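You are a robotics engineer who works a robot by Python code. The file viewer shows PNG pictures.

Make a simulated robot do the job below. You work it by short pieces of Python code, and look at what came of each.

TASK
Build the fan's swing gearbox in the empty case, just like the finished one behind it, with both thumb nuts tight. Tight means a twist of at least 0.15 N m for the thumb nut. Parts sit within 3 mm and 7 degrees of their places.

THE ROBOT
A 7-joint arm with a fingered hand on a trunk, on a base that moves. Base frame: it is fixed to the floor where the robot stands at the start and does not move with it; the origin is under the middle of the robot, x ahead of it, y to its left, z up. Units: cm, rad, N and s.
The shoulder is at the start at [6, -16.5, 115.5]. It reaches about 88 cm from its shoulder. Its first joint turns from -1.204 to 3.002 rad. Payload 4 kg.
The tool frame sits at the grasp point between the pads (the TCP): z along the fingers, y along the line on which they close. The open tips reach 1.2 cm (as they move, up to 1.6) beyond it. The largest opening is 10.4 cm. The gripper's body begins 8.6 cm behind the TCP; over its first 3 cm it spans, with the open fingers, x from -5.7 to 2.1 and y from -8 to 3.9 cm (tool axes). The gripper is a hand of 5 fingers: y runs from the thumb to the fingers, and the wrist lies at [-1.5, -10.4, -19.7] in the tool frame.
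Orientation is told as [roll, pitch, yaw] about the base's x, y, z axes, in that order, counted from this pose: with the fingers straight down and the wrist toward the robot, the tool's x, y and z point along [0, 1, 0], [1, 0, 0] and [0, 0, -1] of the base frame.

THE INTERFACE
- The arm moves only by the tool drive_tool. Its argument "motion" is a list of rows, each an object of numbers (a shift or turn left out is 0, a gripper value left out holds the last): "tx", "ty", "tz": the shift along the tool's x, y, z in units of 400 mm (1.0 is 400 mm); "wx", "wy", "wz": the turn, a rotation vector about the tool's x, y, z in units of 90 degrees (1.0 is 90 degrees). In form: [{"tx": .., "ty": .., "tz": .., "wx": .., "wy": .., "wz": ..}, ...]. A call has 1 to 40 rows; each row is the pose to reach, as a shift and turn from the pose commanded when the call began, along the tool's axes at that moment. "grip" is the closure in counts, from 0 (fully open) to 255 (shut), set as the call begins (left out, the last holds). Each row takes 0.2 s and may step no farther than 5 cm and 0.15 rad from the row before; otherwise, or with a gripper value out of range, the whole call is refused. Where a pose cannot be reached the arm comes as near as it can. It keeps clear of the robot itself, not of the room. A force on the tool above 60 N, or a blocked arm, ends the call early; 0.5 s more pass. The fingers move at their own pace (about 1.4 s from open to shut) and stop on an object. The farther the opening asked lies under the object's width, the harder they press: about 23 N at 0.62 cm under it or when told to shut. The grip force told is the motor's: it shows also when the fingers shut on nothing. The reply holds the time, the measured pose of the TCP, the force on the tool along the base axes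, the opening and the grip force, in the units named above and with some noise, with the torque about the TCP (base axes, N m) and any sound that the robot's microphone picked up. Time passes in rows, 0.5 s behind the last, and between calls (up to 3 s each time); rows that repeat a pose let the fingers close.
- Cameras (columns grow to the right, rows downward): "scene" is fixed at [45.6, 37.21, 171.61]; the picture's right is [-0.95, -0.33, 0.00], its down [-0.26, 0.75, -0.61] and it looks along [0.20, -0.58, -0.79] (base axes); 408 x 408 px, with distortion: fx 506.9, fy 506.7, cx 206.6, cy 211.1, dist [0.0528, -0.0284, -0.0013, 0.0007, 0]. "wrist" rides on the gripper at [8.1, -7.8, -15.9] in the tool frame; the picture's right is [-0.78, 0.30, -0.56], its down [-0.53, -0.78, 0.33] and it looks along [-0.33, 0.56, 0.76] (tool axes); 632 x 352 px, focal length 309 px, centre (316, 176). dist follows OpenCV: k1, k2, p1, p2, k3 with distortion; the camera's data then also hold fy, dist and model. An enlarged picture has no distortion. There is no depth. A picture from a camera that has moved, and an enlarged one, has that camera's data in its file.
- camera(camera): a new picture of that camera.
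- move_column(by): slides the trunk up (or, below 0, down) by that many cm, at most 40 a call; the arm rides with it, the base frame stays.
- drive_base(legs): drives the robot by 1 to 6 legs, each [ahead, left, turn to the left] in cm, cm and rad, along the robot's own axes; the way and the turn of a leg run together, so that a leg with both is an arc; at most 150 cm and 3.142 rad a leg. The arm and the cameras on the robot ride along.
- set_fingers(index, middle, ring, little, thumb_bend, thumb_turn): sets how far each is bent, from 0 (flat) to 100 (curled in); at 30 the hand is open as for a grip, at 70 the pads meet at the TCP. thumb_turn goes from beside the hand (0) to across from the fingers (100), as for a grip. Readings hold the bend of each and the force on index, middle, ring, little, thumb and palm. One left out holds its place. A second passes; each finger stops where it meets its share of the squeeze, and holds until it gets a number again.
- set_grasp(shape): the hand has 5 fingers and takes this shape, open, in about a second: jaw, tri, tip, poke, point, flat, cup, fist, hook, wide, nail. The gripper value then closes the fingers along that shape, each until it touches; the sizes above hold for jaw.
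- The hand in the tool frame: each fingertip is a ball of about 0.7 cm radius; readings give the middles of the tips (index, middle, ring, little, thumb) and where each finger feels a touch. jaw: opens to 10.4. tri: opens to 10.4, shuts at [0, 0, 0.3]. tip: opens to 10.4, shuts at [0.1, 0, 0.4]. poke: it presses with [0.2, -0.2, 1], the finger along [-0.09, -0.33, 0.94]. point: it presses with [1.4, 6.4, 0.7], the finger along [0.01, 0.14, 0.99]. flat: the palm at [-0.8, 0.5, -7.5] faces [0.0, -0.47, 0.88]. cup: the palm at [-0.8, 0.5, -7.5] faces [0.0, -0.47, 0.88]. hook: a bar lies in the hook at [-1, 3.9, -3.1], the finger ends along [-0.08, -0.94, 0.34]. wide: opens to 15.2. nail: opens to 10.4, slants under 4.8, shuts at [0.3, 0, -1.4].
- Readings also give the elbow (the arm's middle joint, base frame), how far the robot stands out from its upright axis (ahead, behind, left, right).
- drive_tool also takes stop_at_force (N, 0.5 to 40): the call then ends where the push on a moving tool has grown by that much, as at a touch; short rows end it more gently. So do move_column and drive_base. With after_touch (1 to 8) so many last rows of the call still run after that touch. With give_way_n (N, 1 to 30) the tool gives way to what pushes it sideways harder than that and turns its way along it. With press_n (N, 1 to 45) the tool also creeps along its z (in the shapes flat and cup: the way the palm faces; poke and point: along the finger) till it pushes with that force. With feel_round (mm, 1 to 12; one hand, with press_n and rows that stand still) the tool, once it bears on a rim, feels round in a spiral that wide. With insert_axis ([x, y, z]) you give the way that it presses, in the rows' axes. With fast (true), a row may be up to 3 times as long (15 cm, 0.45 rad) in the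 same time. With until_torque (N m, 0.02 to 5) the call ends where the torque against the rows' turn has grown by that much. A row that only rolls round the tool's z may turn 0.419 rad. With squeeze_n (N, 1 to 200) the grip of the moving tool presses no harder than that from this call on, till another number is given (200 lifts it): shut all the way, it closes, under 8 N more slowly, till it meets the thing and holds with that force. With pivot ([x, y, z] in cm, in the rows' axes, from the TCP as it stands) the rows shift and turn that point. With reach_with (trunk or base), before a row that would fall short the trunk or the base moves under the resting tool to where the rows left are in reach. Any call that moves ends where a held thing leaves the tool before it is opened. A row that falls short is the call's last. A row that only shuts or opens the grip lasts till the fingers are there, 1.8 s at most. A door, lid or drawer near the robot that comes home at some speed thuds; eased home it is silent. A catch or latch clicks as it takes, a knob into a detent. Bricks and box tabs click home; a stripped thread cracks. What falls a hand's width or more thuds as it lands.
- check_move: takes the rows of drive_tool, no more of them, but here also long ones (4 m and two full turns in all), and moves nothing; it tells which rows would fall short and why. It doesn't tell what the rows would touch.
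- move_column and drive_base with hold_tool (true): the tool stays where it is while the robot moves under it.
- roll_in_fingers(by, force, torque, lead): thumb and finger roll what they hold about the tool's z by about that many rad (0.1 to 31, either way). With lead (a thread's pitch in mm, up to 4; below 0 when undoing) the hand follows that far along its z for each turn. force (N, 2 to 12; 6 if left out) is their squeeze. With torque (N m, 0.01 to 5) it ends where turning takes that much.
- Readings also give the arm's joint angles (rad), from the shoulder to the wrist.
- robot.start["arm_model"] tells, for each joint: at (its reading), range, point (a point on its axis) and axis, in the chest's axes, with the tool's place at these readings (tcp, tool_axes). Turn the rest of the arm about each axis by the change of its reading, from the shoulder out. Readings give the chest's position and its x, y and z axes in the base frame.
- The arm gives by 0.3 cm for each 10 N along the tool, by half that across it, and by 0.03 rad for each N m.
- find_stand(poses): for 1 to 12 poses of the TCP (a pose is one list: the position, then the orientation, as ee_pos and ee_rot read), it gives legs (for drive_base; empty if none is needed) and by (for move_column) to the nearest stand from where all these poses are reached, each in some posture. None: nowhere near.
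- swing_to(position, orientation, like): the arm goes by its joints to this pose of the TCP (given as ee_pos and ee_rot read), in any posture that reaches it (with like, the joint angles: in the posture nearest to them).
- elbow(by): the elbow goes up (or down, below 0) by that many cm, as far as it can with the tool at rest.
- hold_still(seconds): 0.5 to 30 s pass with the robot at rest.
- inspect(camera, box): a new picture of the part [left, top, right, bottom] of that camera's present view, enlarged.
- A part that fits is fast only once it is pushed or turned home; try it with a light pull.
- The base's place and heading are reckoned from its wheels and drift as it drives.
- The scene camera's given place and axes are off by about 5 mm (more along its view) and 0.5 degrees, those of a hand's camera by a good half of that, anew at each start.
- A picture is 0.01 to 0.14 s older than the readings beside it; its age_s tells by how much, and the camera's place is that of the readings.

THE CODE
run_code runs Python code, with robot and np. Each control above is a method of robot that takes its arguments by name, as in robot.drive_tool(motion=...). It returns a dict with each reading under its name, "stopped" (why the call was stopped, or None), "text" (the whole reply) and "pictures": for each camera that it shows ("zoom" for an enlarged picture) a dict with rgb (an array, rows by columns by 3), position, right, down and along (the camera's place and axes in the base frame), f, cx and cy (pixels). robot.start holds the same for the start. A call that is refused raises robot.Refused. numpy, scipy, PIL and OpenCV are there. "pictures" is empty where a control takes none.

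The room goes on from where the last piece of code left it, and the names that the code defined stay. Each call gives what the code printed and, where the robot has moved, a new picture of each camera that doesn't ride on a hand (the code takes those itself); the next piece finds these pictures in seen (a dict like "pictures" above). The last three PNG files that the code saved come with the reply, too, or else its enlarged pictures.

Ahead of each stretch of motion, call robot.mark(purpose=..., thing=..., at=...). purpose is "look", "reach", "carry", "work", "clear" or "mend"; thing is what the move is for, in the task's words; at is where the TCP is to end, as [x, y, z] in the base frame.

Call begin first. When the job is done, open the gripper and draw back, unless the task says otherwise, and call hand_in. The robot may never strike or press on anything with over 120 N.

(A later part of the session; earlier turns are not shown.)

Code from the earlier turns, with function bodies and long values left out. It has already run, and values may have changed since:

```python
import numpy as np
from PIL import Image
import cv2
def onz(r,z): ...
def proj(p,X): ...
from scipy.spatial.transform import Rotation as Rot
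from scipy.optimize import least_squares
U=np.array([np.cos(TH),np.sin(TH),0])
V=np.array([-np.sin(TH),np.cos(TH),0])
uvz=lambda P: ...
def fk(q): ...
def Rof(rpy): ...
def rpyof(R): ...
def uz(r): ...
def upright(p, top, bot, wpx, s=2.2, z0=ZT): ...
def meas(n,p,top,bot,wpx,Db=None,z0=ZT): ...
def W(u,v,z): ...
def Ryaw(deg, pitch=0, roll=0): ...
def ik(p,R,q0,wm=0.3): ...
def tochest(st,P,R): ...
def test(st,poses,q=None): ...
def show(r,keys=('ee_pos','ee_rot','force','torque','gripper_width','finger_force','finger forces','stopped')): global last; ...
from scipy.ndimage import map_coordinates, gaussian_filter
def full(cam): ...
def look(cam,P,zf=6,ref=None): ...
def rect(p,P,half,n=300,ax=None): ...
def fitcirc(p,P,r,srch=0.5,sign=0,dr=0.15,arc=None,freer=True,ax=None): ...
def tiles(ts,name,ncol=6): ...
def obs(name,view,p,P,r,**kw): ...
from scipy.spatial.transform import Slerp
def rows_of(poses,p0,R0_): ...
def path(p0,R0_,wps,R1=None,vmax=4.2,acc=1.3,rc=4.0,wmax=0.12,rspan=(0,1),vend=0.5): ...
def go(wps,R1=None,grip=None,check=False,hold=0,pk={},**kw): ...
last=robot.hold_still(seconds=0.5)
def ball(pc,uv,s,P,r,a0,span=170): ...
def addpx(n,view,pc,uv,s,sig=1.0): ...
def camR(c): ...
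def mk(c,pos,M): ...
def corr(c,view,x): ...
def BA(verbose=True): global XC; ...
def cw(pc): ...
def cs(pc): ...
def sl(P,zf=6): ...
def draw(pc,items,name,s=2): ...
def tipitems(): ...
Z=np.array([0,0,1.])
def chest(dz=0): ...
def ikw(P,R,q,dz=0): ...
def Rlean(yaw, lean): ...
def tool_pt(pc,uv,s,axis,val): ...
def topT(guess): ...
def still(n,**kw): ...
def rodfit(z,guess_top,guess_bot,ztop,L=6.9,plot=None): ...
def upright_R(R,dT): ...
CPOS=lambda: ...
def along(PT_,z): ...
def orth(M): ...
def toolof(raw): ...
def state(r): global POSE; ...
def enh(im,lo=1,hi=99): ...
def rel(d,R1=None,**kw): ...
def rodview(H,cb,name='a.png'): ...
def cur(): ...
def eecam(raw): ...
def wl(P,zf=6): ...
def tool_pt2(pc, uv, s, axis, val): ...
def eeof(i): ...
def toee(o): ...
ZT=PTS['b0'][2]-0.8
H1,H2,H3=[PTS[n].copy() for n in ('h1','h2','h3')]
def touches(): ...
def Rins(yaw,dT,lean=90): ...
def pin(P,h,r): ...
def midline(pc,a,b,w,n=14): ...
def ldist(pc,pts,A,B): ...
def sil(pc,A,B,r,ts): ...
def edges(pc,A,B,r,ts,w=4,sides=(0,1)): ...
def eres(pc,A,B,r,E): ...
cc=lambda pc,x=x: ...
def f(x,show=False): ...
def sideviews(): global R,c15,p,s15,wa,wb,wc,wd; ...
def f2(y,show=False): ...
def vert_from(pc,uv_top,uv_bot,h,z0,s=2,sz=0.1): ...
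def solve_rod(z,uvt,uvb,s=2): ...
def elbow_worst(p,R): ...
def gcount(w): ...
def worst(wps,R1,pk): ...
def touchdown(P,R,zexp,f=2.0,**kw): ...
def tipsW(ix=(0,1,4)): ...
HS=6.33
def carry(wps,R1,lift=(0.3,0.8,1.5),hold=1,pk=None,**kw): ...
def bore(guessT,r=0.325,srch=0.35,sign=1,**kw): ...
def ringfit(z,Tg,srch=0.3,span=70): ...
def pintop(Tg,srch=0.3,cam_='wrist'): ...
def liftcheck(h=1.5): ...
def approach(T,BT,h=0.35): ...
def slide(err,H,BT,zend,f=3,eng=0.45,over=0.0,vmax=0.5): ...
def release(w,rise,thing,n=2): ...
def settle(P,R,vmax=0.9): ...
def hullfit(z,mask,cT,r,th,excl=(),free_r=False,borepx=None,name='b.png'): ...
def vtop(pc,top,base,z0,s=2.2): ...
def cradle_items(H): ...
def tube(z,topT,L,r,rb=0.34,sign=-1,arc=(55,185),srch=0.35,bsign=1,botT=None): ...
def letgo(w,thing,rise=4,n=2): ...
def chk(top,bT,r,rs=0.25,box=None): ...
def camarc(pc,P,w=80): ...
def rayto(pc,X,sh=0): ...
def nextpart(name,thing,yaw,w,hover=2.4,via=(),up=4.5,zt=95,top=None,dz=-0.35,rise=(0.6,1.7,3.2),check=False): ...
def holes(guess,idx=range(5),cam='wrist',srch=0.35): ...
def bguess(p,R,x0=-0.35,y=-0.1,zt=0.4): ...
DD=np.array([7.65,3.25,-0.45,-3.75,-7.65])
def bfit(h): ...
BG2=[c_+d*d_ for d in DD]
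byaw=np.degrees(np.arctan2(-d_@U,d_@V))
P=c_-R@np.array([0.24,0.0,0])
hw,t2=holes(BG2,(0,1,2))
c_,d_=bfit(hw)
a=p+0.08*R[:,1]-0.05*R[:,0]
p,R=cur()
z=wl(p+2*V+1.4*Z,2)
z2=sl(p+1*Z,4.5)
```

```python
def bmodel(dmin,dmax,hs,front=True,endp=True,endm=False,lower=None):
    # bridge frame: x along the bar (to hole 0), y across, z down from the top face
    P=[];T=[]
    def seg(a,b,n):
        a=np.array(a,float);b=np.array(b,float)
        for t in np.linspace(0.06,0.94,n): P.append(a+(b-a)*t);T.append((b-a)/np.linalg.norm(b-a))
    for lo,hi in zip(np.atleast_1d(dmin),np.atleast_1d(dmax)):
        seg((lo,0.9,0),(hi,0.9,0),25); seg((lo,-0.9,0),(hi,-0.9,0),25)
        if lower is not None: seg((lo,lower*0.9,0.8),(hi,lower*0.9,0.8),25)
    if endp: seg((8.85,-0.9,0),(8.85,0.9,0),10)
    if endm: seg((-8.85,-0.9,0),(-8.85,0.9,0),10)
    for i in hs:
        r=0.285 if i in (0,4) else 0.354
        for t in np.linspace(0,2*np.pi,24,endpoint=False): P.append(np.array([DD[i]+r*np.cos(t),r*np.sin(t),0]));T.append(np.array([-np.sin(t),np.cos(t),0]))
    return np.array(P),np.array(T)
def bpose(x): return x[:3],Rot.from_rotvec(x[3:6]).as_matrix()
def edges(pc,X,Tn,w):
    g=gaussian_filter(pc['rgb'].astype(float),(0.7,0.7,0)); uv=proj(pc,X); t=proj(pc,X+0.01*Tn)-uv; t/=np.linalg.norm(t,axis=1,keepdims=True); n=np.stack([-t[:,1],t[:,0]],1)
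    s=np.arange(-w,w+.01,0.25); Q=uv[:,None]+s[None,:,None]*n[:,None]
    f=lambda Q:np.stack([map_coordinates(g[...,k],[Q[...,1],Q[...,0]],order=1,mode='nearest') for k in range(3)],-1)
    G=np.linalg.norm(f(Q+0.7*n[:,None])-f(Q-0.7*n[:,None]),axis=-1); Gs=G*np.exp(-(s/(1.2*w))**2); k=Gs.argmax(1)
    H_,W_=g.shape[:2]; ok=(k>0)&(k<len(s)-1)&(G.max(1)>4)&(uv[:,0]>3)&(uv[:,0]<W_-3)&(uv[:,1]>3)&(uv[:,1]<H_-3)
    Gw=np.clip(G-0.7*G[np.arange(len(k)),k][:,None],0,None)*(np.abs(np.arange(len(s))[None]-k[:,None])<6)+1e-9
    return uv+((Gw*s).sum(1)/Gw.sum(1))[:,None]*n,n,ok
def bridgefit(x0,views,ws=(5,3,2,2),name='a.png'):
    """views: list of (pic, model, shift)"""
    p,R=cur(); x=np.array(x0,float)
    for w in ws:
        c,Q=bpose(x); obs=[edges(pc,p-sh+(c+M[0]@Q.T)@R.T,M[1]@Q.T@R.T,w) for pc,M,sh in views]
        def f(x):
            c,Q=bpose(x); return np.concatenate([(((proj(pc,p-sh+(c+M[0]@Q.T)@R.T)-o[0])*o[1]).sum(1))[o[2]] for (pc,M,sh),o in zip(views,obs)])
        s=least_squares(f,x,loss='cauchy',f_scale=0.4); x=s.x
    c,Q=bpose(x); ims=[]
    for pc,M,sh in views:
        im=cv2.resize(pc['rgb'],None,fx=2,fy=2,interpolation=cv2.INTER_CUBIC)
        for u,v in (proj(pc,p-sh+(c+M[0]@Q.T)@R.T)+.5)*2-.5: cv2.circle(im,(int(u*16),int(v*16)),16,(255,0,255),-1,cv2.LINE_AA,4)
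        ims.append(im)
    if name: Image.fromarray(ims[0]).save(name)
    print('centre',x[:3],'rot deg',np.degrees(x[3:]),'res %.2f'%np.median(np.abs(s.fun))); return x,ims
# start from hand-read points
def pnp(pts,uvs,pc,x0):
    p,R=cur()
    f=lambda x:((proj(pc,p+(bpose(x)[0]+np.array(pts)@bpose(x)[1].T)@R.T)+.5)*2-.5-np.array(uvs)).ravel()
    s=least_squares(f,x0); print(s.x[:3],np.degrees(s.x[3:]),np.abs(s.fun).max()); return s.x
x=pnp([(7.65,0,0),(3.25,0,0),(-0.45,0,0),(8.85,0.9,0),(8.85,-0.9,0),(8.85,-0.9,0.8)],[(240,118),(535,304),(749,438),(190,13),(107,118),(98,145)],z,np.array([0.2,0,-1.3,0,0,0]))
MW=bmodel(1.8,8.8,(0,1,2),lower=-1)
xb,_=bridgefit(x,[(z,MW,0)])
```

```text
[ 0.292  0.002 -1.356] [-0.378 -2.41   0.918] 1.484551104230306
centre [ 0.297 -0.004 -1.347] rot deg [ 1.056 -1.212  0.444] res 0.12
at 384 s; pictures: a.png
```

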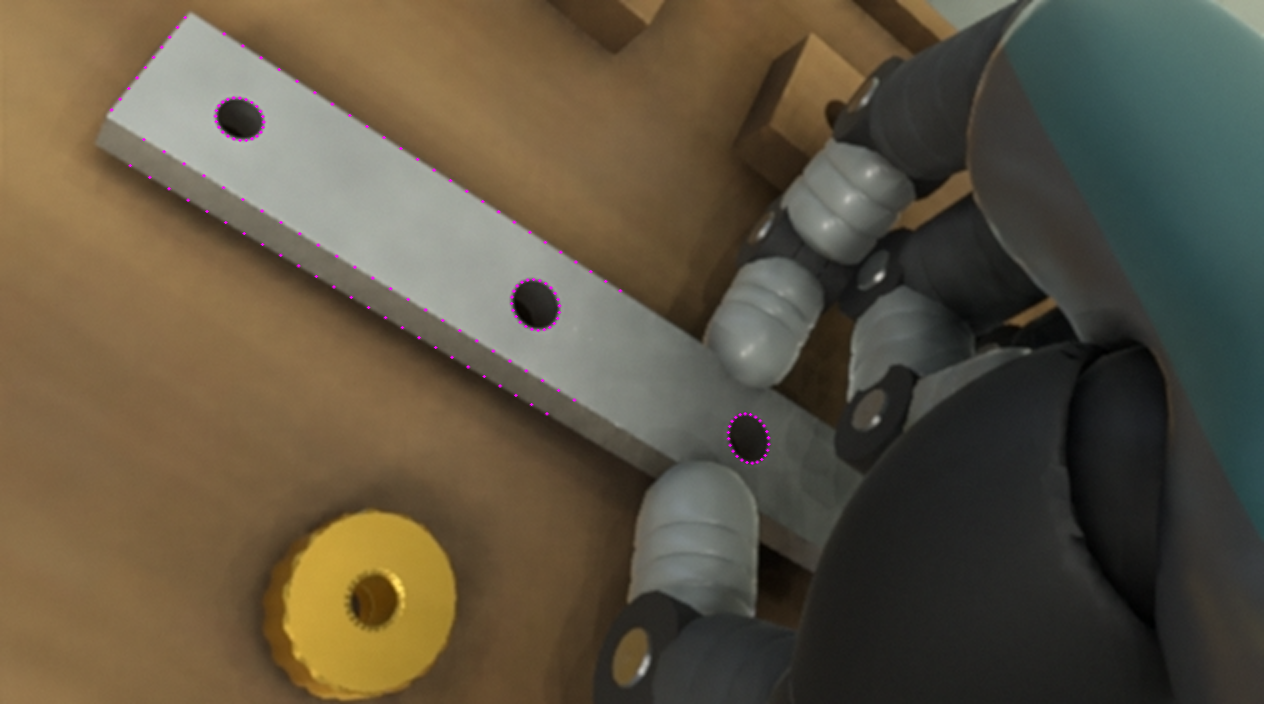

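```python
p,R=cur(); cB,QB=bpose(xb)
Rend=Ryaw(-180); Cc=W(55.86,(34.73+19.43)/2+0.08,0)
Pend=np.r_[Cc[:2],H2[2]+6.55+1.6+0.8]-Rend@cB; print(uvz(Pend))
def turnpath(p,wps,y0,y1,n,s0=0.12,s1=0.93):
    ps=path(p,R,wps,R,vmax=0.2,acc=5,vend=0.2,rc=5); X=np.array([p]+[a for a,_ in ps]); s=np.r_[0,np.cumsum(np.linalg.norm(np.diff(X,axis=0),axis=1))]
    t=np.linspace(0,1,n+1)[1:]; a=0.18
    v=np.minimum(1,np.minimum(np.linspace(0,1,400)/a+0.12,(1-np.linspace(0,1,400))/a+0.12)); f=np.interp(t,np.linspace(0,1,400),np.cumsum(v)/v.sum()); f[-1]=1
    g=np.clip((t-s0)/(s1-s0),0,1); b=0.15; w=np.minimum(1,np.minimum(np.linspace(0,1,400)/b+0.05,(1-np.linspace(0,1,400))/b+0.05)); g=np.interp(g,np.linspace(0,1,400),(np.cumsum(w)-w[0])/(w.sum()-w[0]))
    return [(np.array([np.interp(fi*s[-1],s,X[:,k]) for k in range(3)]),Ryaw(y0+(y1-y0)*gi)) for fi,gi in zip(f,g)]
ps=turnpath(p,[p+4.5*Z,W(71,2,89.5),W(62,11,93.6),np.r_[Pend[:2],93.8],Pend],3.8,-180,39,s0=0.1,s1=0.92); ps+=[ps[-1]]
rows=rows_of(ps,p,R); print(robot.check_move(motion=rows)['text'])
print(max(np.linalg.norm(Rot.from_matrix(a[1].T@b[1]).as_rotvec()) for a,b in zip(ps,ps[1:])),min(elbow_worst(a,b) for a,b in ps))
for a,b in ps[::3]: print(uvz(a),uvz(a+b@np.array([9.1,0,-0.55])),uvz(a+b@np.array([-8.6,0,-0.55])),round(elbow_worst(a,b),1))
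print([round(r['wz'],2) for r in rows])
```

```text
[55.856 27.457 92.129]
would fall short: row 34, 35, 36, 37, 38, 39, 40 (row 34: joint 7 at its end (1 is at the shoulder); short by 0.3 cm and 1.833 rad; another posture of the arm reaches the last pose; with reach_with the robot looks for a place from which the rows are in reach)
fingertips at the last pose, as now bent (base frame): [[60.6, 5.3, 93.4], [62.4, 5.8, 97.9], [63.2, 7.3, 98.7], [63.7, 8.4, 99.2], [63.2, 4.3, 93.6]]
0.11601634967646897 -21.086338938441724
[82.888  0.6   83.294] [82.284  9.68  83.844] [83.458 -7.981 83.844] -19.5
[82.881  0.601 85.326] [82.285  9.681 85.876] [83.444 -7.981 85.876] -19.8
[80.341  0.9   87.751] [80.986  9.977 88.301] [79.732 -7.678 88.301] -20.9
[76.259  1.381 88.615] [79.757  9.781 89.165] [72.952 -6.558 89.165] -20.8
[72.257  2.32  89.441] [78.411  9.023 89.991] [66.441 -4.015 89.991] -19.3
[68.767  4.351 90.556] [76.838  8.554 91.106] [61.139  0.38  91.106] -16.4
[65.876  7.124 91.834] [74.897  8.321 92.384] [57.351  5.992 92.384] -12.8
[63.204 10.16  92.96 ] [72.092  8.209 93.51 ] [54.804 12.004 93.51 ] -9.7
[61.081 13.729 93.563] [68.771  8.864 94.113] [53.813 18.327 94.113] -6.8
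[59.524 17.632 93.681] [65.094 10.435 94.231] [54.261 24.433 94.231] -4.7
[58.053 21.572 93.728] [60.835 12.907 94.278] [55.425 29.76  94.278] -3.5
[56.636 25.37  93.681] [57.107 16.282 94.231] [56.19  33.958 94.231] -2.6
[55.856 27.457 92.845] [55.856 18.357 93.395] [55.856 36.057 93.395] -1.3
[55.856 27.457 92.129] [55.856 18.357 92.679] [55.856 36.057 92.679] -1.3
[-0.0, -0.0, -0.0, 0.0, 0.01, 0.04, 0.09, 0.15, 0.22, 0.29, 0.37, 0.44, 0.51, 0.59, 0.66, 0.74, 0.81, 0.88, 0.96, 1.03, 1.11, 1.18, 1.25, 1.33, 1.4, 1.48, 1.55, 1.62, 1.7, 1.77, 1.84, 1.91, 1.97, -1.99, -1.97, -1.96, -1.96, -1.96, -1.96, -1.96]
at 384 s; pictures: scene
```

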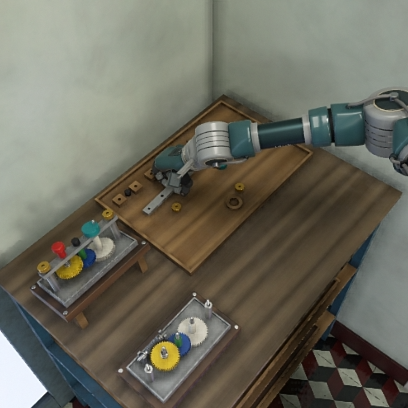

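```python
def unwrap(rows):
    prev=np.zeros(3)
    for r in rows:
        w=np.array([r['wx'],r['wy'],r['wz']]); n=np.linalg.norm(w)
        if n>1e-6:
            alt=w*(1-4/n)
            if np.linalg.norm(alt-prev)<np.linalg.norm(w-prev): w=alt
        r['wx'],r['wy'],r['wz']=map(float,w); prev=w
    return rows
rows=unwrap(rows); print(robot.check_move(motion=rows)['text']); print(rows[-1],rows[32],rows[33])
```

```text
every row is in reach
fingertips at the last pose, as now bent (base frame): [[60.6, 5.3, 93.4], [62.4, 5.8, 97.9], [63.2, 7.3, 98.7], [63.7, 8.4, 99.2], [63.2, 4.3, 93.6]]
{'tx': 0.7158133662538095, 'ty': -0.6298511373546447, 'tz': -0.22464571315654744, 'wx': -0.005105427782793696, 'wy': 0.00016916841717322693, 'wz': 2.042166858592554} {'tx': 0.632585571673325, 'ty': -0.6048594435410438, 'tz': -0.2652504912359095, 'wx': -0.004923640674563792, 'wy': -0.00011812824482007193, 'wz': 1.9694521667899119} {'tx': 0.6626476541326883, 'ty': -0.6138668351661771, 'tz': -0.263716309580964, 'wx': -0.005022917880350126, 'wy': 3.617332398062176e-05, 'wz': 2.0091629663734065}
at 384 s; pictures: scene
```

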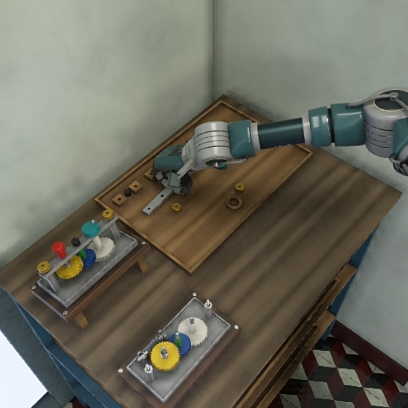

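```python
state(robot.drive_tool(motion=rows))
p,R=cur(); print(last['fingertips'])
z=wl(p+R@np.array([3.2,0,-1.0]),2); xb,_=bridgefit(xb,[(z,MW,0)],ws=(8,5,3,2,2))
z2=sl(H2+6*Z,3.6); c,Q=bpose(xb); draw(z2,[('c',p+R@(c+Q@np.array([d,0,0])),0.33) for d in DD],'b.png')
```

```text
uvz [55.797 27.546 92.13 ] rpy [  0.2  -0.1 180.3] F [-0.1, -0.9, -2.2] T [0.03, 0.02, 0.0] w 1.27 ff 6.2 [5.5, 0.0, 0.0, 0.0, 5.4, 0.0] tips [0.3, 1.32, -1.3] [0.37, -1.61, -1.52] elbow [ 56.   0. 122.] q [ 1.73  0.52 -1.97  1.49 -0.78  1.49  1.17] stop None
   >> touch: [[0.06, 0.81, -1.03], -, -, -, [0.09, -1.0, -0.96]]
   >> joints allow a turn about the tool's z of: [1.571, -4.363]
[[0.3, 1.32, -1.3], [-0.79, -0.19, -5.81], [-2.51, -0.33, -6.55], [-3.71, -0.51, -7.07], [0.37, -1.61, -1.52]]
centre [ 0.314 -0.034 -1.122] rot deg [-2.147 -3.31   0.578] res 0.15
at 392 s; pictures: scene, a.png, b.png
```

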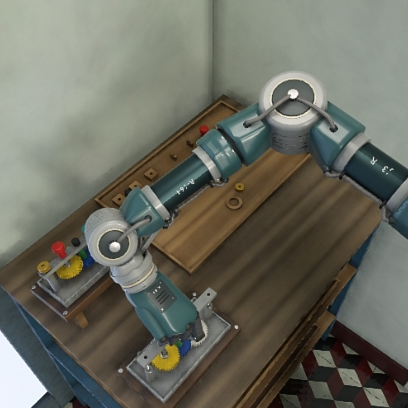

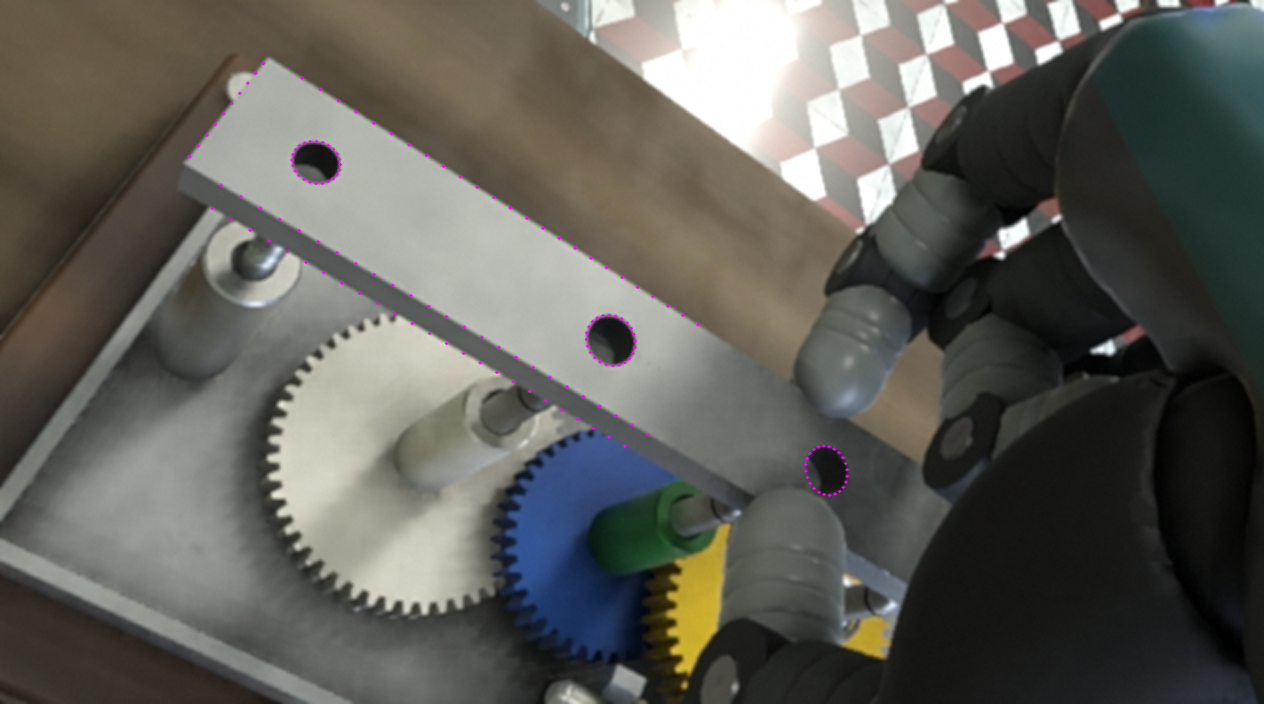

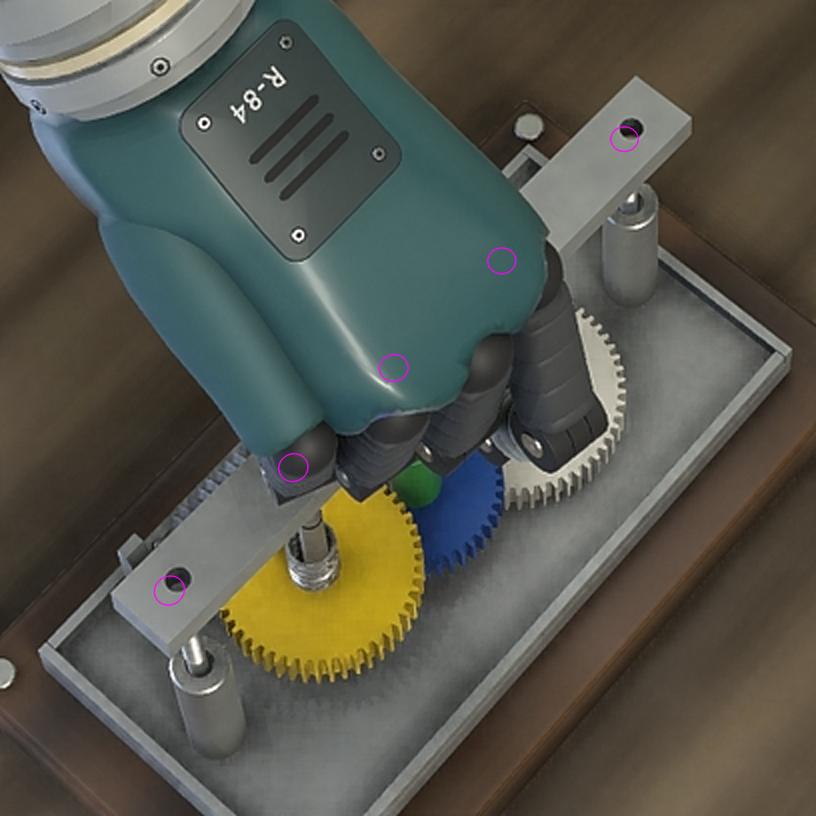

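```python
TOPS=[W(55.793,30.817,H1[2]+HS),W(55.75,27.51,H1[2]+HS),W(55.798,23.829,H1[2]+HS)]
SLs=W(55.75,34.723,H1[2]); SRs=W(55.81,19.41,H1[2])
def woff(g=W(0.05,0.1,0)):
    o=[];ts=[]
    for T in (TOPS[2],TOPS[1]):
        c,t=pintop(T+g,0.35); o.append(c-T); ts.append(t)
    return o,ts
o,ts=woff(); print([uvz(a) for a in o])
zs=sl(SRs+4.46*Z,6); cs1,r,e,t1=fitcirc(zs,SRs+4.46*Z,0.7,sign=0,srch=0.25); zw=wl(SRs+4.46*Z,6); cw1,r2,e2,t2=fitcirc(zw,SRs+4.46*Z,0.7,sign=0,srch=0.35); print(uvz(cs1),r,uvz(cw1),r2,uvz(cw1-cs1))
tiles(ts+[t1,t2],'t.png')
```

```text
top [55.838 24.117 90.857] score 35
top [55.796 27.789 90.857] score 35
[array([0.04 , 0.288, 0.   ]), array([0.046, 0.279, 0.   ])]
[55.744 19.311 88.987] 0.6376715713763853 [55.815 19.695 88.987] 0.6644733511411035 [0.071 0.384 0.   ]
at 392 s; pictures: t.png
```

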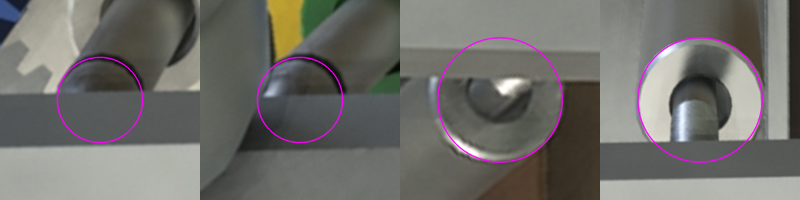

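```python
def bstate(xb,o_,ws=(8,5,3,2,2),dmax=(-4.6,8.8),dmin=(-8.8,5.2)):
    p,R=cur(); z=wl(p+R@np.array([3.2,0,-1.0]),2)
    sa=sl(p+R@np.array([7.2,0,-1.0]),6); sb=sl(p+R@np.array([-6.6,0,-1.0]),6)
    MA=bmodel(5.4,8.8,(0,),lower=1); MB=bmodel(-8.8,-4.9,(4,),lower=1,endp=False,endm=True)
    x,ims=bridgefit(xb,[(z,MW,0),(sa,MA,o_),(sb,MB,o_)],ws=ws); tiles(ims[1:],'b.png')
    c,Q=bpose(x); Hb=[p-o_+R@(c+Q@np.array([d,0,0.8])) for d in DD]; tg=[SRs+6.55*Z,TOPS[2],TOPS[1],TOPS[0],SLs+6.55*Z]
    for a,b in zip(Hb,tg): print('hole bottom - pin top',uvz(a-b))
    print('normal',uvz(R@Q[:,2]))
    return x,Hb
o_=W(0.045,0.283,0); xb2,Hb=bstate(xb,o_)
```

```text
centre [ 0.314 -0.08  -1.21 ] rot deg [-1.348 -3.216  0.568] res 0.13
hole bottom - pin top [-0.033 -0.054  1.061]
hole bottom - pin top [ 0.001 -0.079  1.514]
hole bottom - pin top [ 0.067 -0.065  1.71 ]
hole bottom - pin top [ 0.041 -0.077  1.885]
hole bottom - pin top [ 0.103 -0.088  1.871]
normal [-0.025  0.053 -0.998]
at 392 s; pictures: a.png, b.png
```

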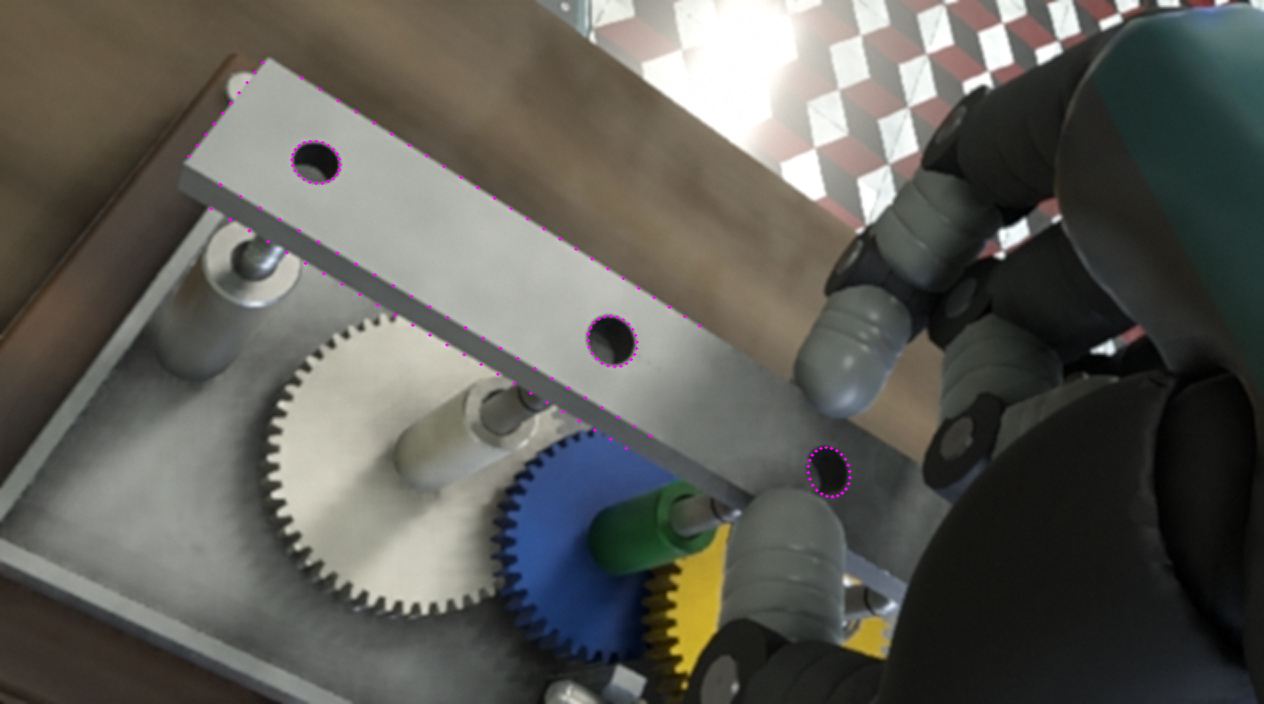

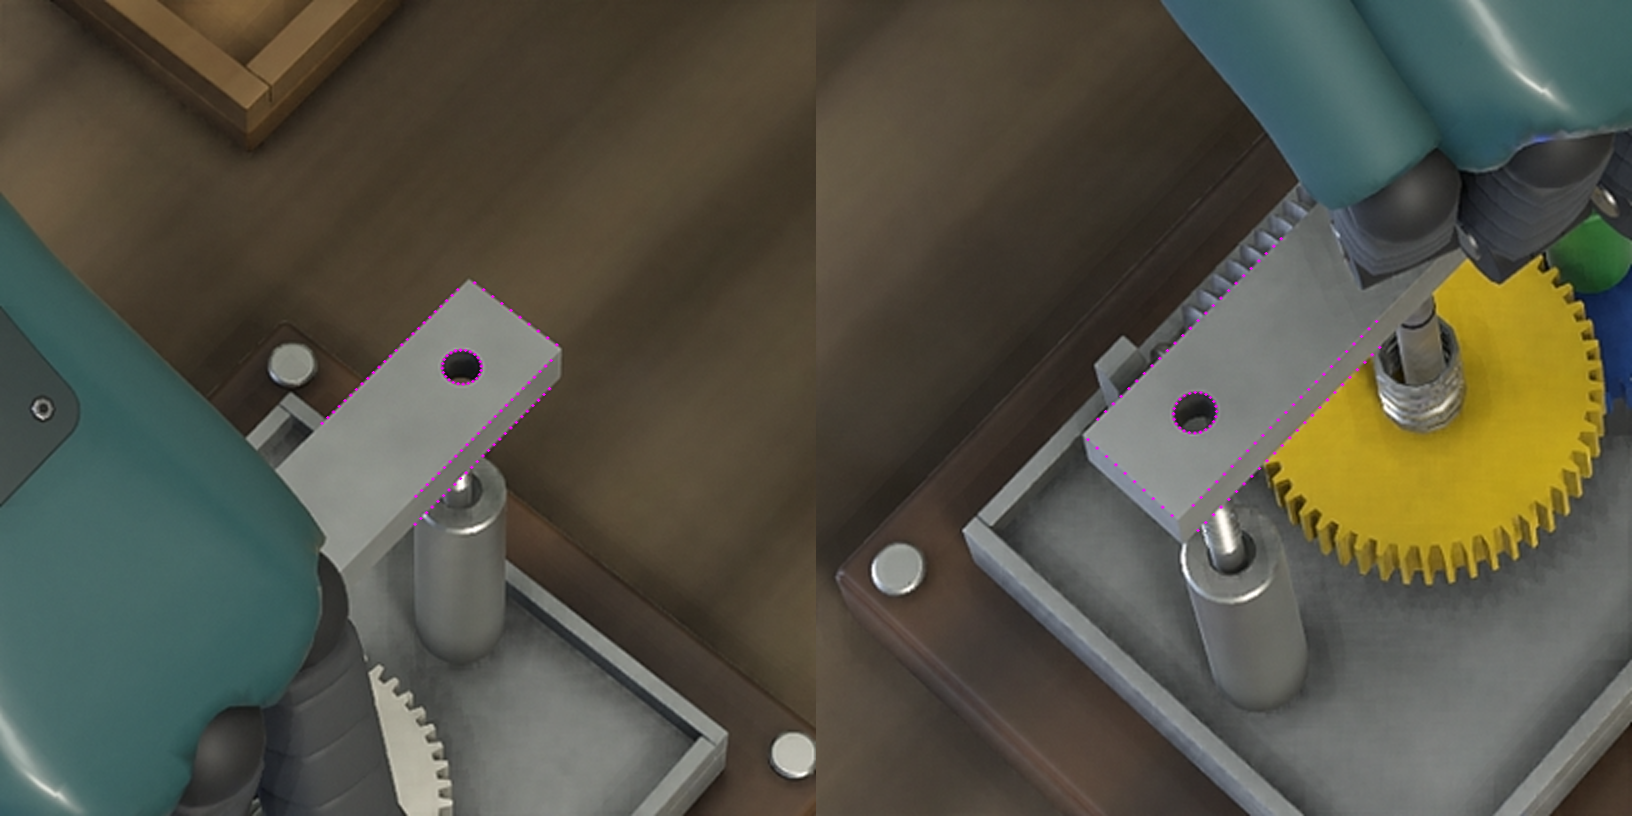

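```python
def btarget(x,o_,h):
    p,R=cur(); c,Q=bpose(x); ex=(SRs-SLs)/np.linalg.norm(SRs-SLs); Wb=np.stack([ex,np.cross(-Z,ex),-Z],1)
    Cb=(SRs+SLs)/2+(h+0.8)*Z+o_; R1=Wb@Q.T; return Cb-R1@c,R1
P1,R1=btarget(xb2,o_,6.55+0.35); p,R=cur(); print(uvz(P1-p),np.degrees(Rot.from_matrix(R1@R.T).as_rotvec()))
sl_=Slerp([0,1],Rot.from_matrix([R,R1])) if 'Slerp' in globals() else None
rv=Rot.from_matrix(R1@R.T).as_rotvec()
ps=[(p+(P1-p)*a,Rot.from_rotvec(rv*b).as_matrix()@R) for a,b in ((0.15,0.35),(0.5,0.8),(0.85,1),(1,1))]
state(robot.drive_tool(motion=rows_of(ps,p,R)))
o,ts=woff(o_); print([uvz(a) for a in o]); tiles(ts,'t.png')
xb3,Hb=bstate(xb2,np.mean(o,0) if np.linalg.norm(o[0]-o[1])<0.08 else o_)
```

```text
[-0.027  0.048 -1.131] [-3.346 -0.207  0.472]
uvz [55.696 27.421 91.01 ] rpy [  3.2   1.4 180.4] F [-0.1, -0.4, 0.5] T [0.0, -0.01, -0.01] w 1.27 ff 5.8 [5.5, 0.0, 0.0, 0.0, 5.5, 0.0] tips [0.3, 1.32, -1.3] [0.37, -1.61, -1.52] elbow [ 56.   1. 121.] q [ 1.73  0.48 -2.    1.48 -0.81  1.48  1.21] stop None
   >> touch: [[0.16, 0.84, -1.0], -, -, -, [0.11, -1.03, -1.0]]
   >> joints allow a turn about the tool's z of: [1.571, -4.363]
top [55.965 23.823 90.857] score 3
top [56.037 27.702 90.857] score 0
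[array([ 0.167, -0.006,  0.   ]), array([0.287, 0.192, 0.   ])]
centre [ 0.301 -0.132 -1.317] rot deg [-0.943 -3.269  0.587] res 0.20
hole bottom - pin top [-0.082 -0.148  0.458]
hole bottom - pin top [-0.052 -0.167  0.684]
hole bottom - pin top [ 0.011 -0.148  0.688]
hole bottom - pin top [-0.019 -0.155  0.692]
hole bottom - pin top [ 0.04  -0.161  0.477]
normal [ 0.008  0.001 -1.   ]
at 393 s; pictures: scene, t.png, a.png, b.png
```

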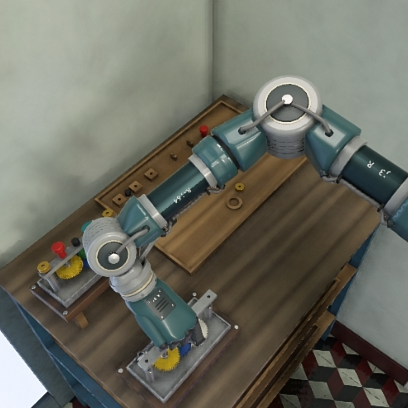

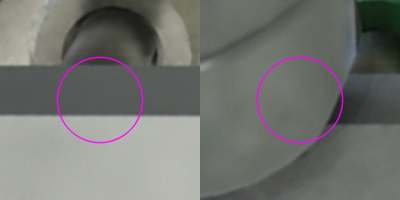

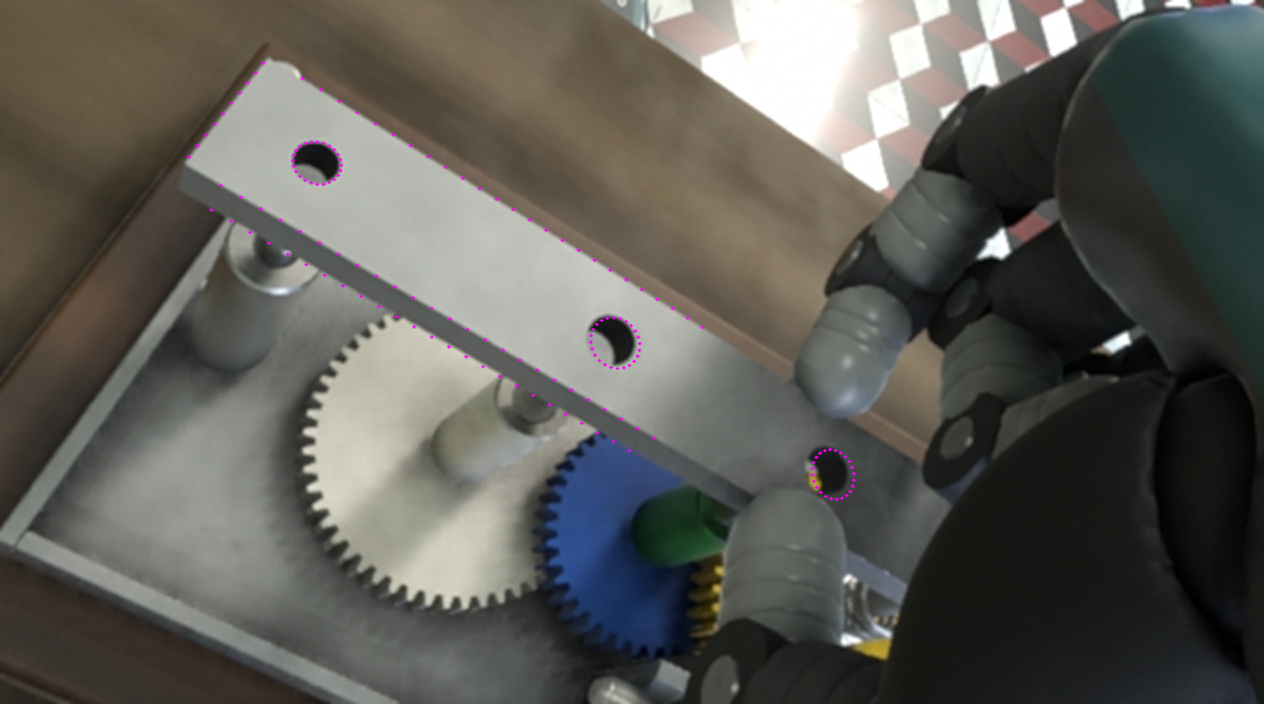

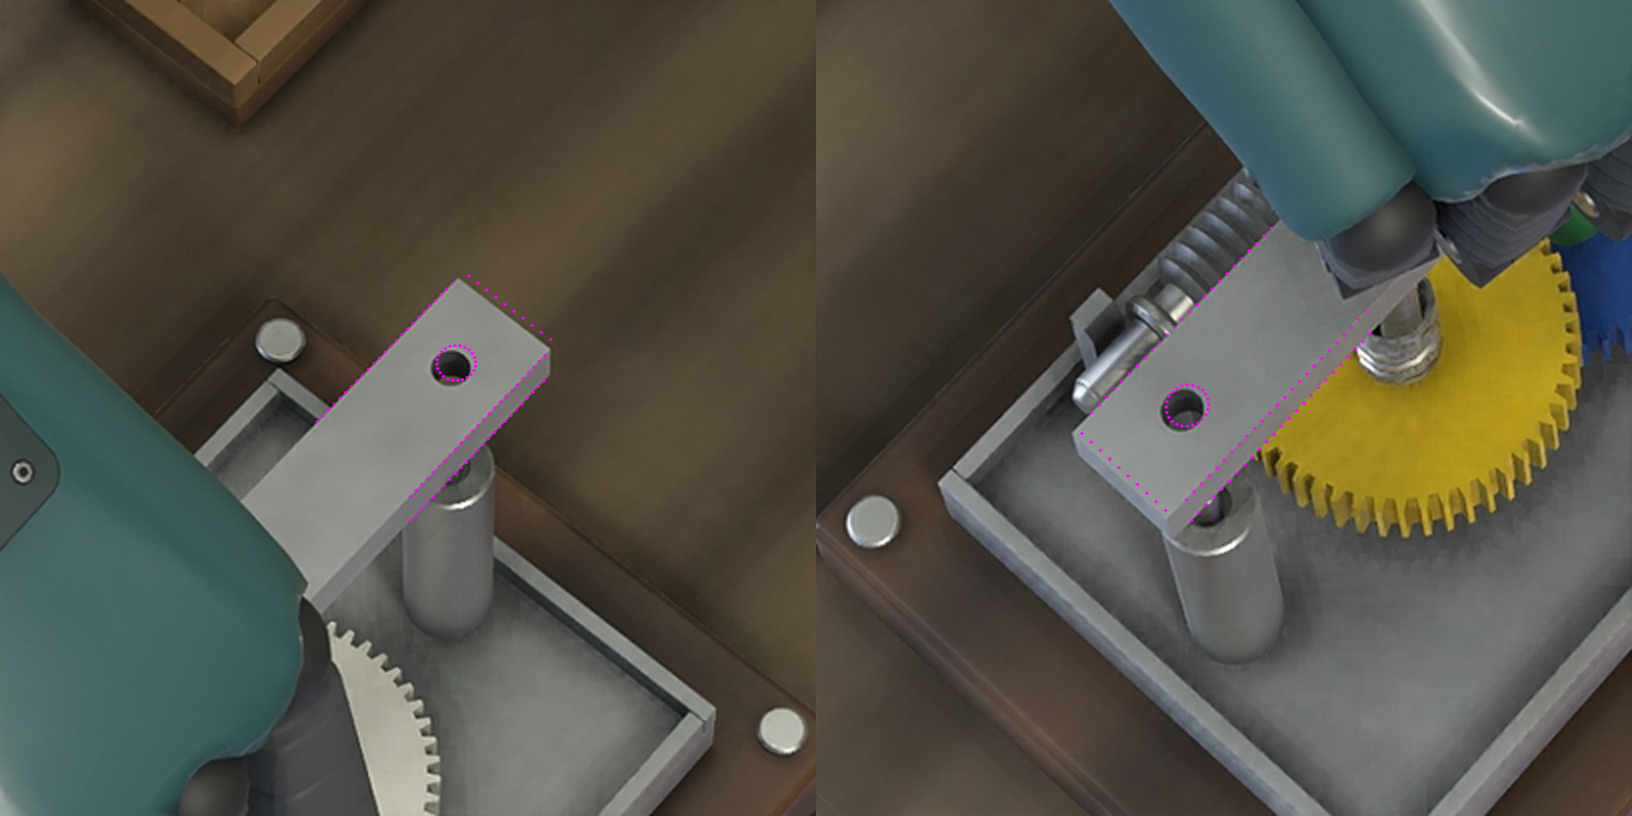

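```python
p,R=cur(); c,Q=bpose(xb2)
G=[p-o_+R@(c+Q@np.array([d,0,0])) for d in DD]; hs,t1=holes(G,(0,4),'scene')
for i,T in ((0,SRs),(4,SLs)): print(i,uvz(hs[i]-T),'o',uvz(G[i]+o_-hs[i]))
zw=wl(SRs+4.46*Z,6); cw2,r2,e2,t2=fitcirc(zw,cw1-0.1*V,0.664,sign=0,srch=0.3,freer=False,arc=(110,250)); print('o from spacer',uvz(o_+cw2-cw1)); tiles(t1+[t2],'t.png')
```

```text
scene 0 [55.769 19.342 92.236] r 0.286 e 0.001
scene 4 [55.833 34.626 92.24 ] r 0.286 e 0.001
0 [-0.041 -0.068  7.709] o [-0.051  0.183  0.   ]
4 [ 0.083 -0.097  7.713] o [-0.055  0.199  0.   ]
o from spacer [0.14  0.219 0.   ]
at 393 s; pictures: t.png
```

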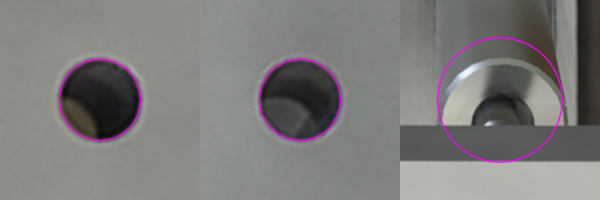

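```python
p,R=cur(); R1=Rot.from_rotvec(np.radians(0.6)*Z).as_matrix()@R; a=p-0.02*U+0.085*V
ps=[(a-k*Z,R1) for k in (0.1,0.28,0.5,0.72,0.95,1.25,1.6,1.95,2.25,2.45,2.6)]
state(robot.drive_tool(motion=rows_of(ps,p,R),stop_at_force=3.5))
p,R=cur(); print('bottom',(p+R@(c+[0,0,0.8]))[2]-H2[2])
z=wl(p+R@np.array([3.2,0,-1.0]),2); draw(z,[],'a.png'); z2=sl(H2+5*Z,3.6); draw(z2,[],'b.png')
```

```text
uvz [55.671 27.647 88.77 ] rpy [  3.    1.3 181. ] F [0.7, 0.1, 0.4] T [0.0, 0.01, 0.02] w 1.28 ff 6.3 [5.9, 0.1, 0.0, 0.0, 6.1, 0.1] tips [0.3, 1.32, -1.3] [0.33, -1.58, -1.48] elbow [ 56.   2. 120.] q [ 1.69  0.47 -2.    1.46 -0.83  1.46  1.18] stop stopped in row 11: the force on the tool changed by as much as was asked; the commanded pose now lies on the row's line, as far along as the tool got
   >> touch: [[0.08, 0.79, -0.98], -, -, -, [0.14, -0.99, -1.13]]
   >> joints allow a turn about the tool's z of: [1.571, -4.363]
   >> stopped in row 11: the force on the tool changed by as much as was asked; the commanded pose now lies on the row's line, as far along as the tool got
bottom 4.671724161209909
at 396 s; pictures: scene, a.png, b.png
```

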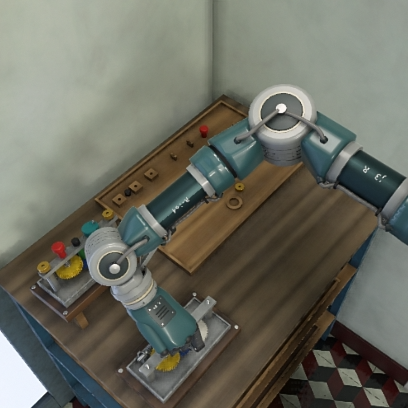

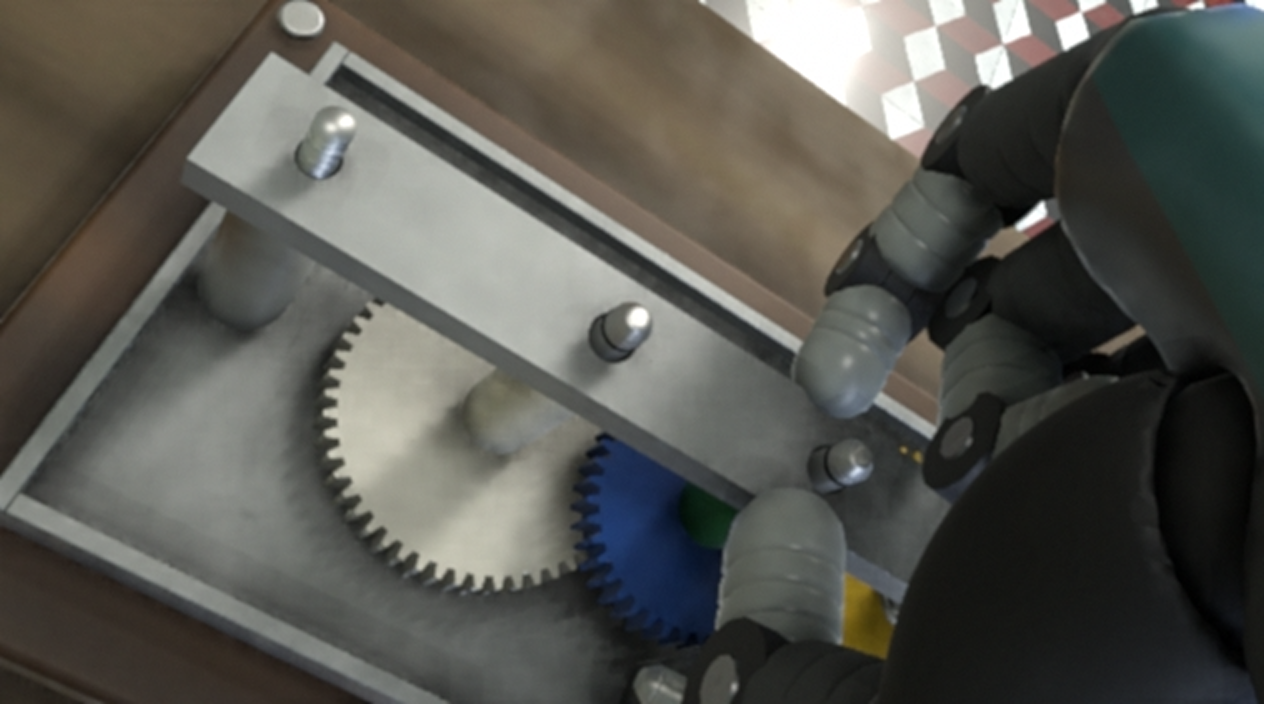

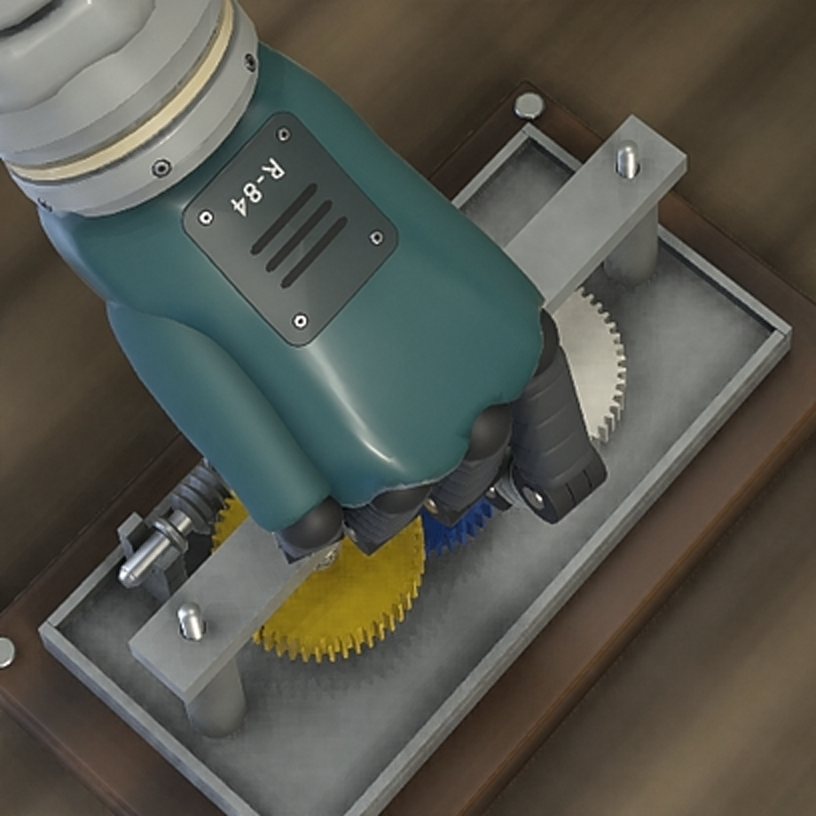

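```python
o,ts=woff(W(0,0.2,0)); print([uvz(a) for a in o]); tiles(ts,'t.png')
xb4,Hb=bstate(xb2,np.mean(o,0)); print([round(h[2]-H2[2],2) for h in Hb])
```

```text
top [55.71  24.124 90.857] score 46
top [55.692 27.838 90.857] score 46
[array([-0.088,  0.295,  0.   ]), array([-0.058,  0.328,  0.   ])]
centre [ 0.318 -0.046 -1.196] rot deg [-2.505 -2.944  0.779] res 0.20
hole bottom - pin top [-0.037  0.021 -1.882]
hole bottom - pin top [-0.037  0.002 -1.669]
hole bottom - pin top [-0.     0.021 -1.675]
hole bottom - pin top [-0.053  0.014 -1.68 ]
hole bottom - pin top [-0.021  0.008 -1.906]
normal [-0.021 -0.002 -1.   ]
[np.float64(4.67), np.float64(4.66), np.float64(4.66), np.float64(4.65), np.float64(4.64)]
at 396 s; pictures: t.png, a.png, b.png
```

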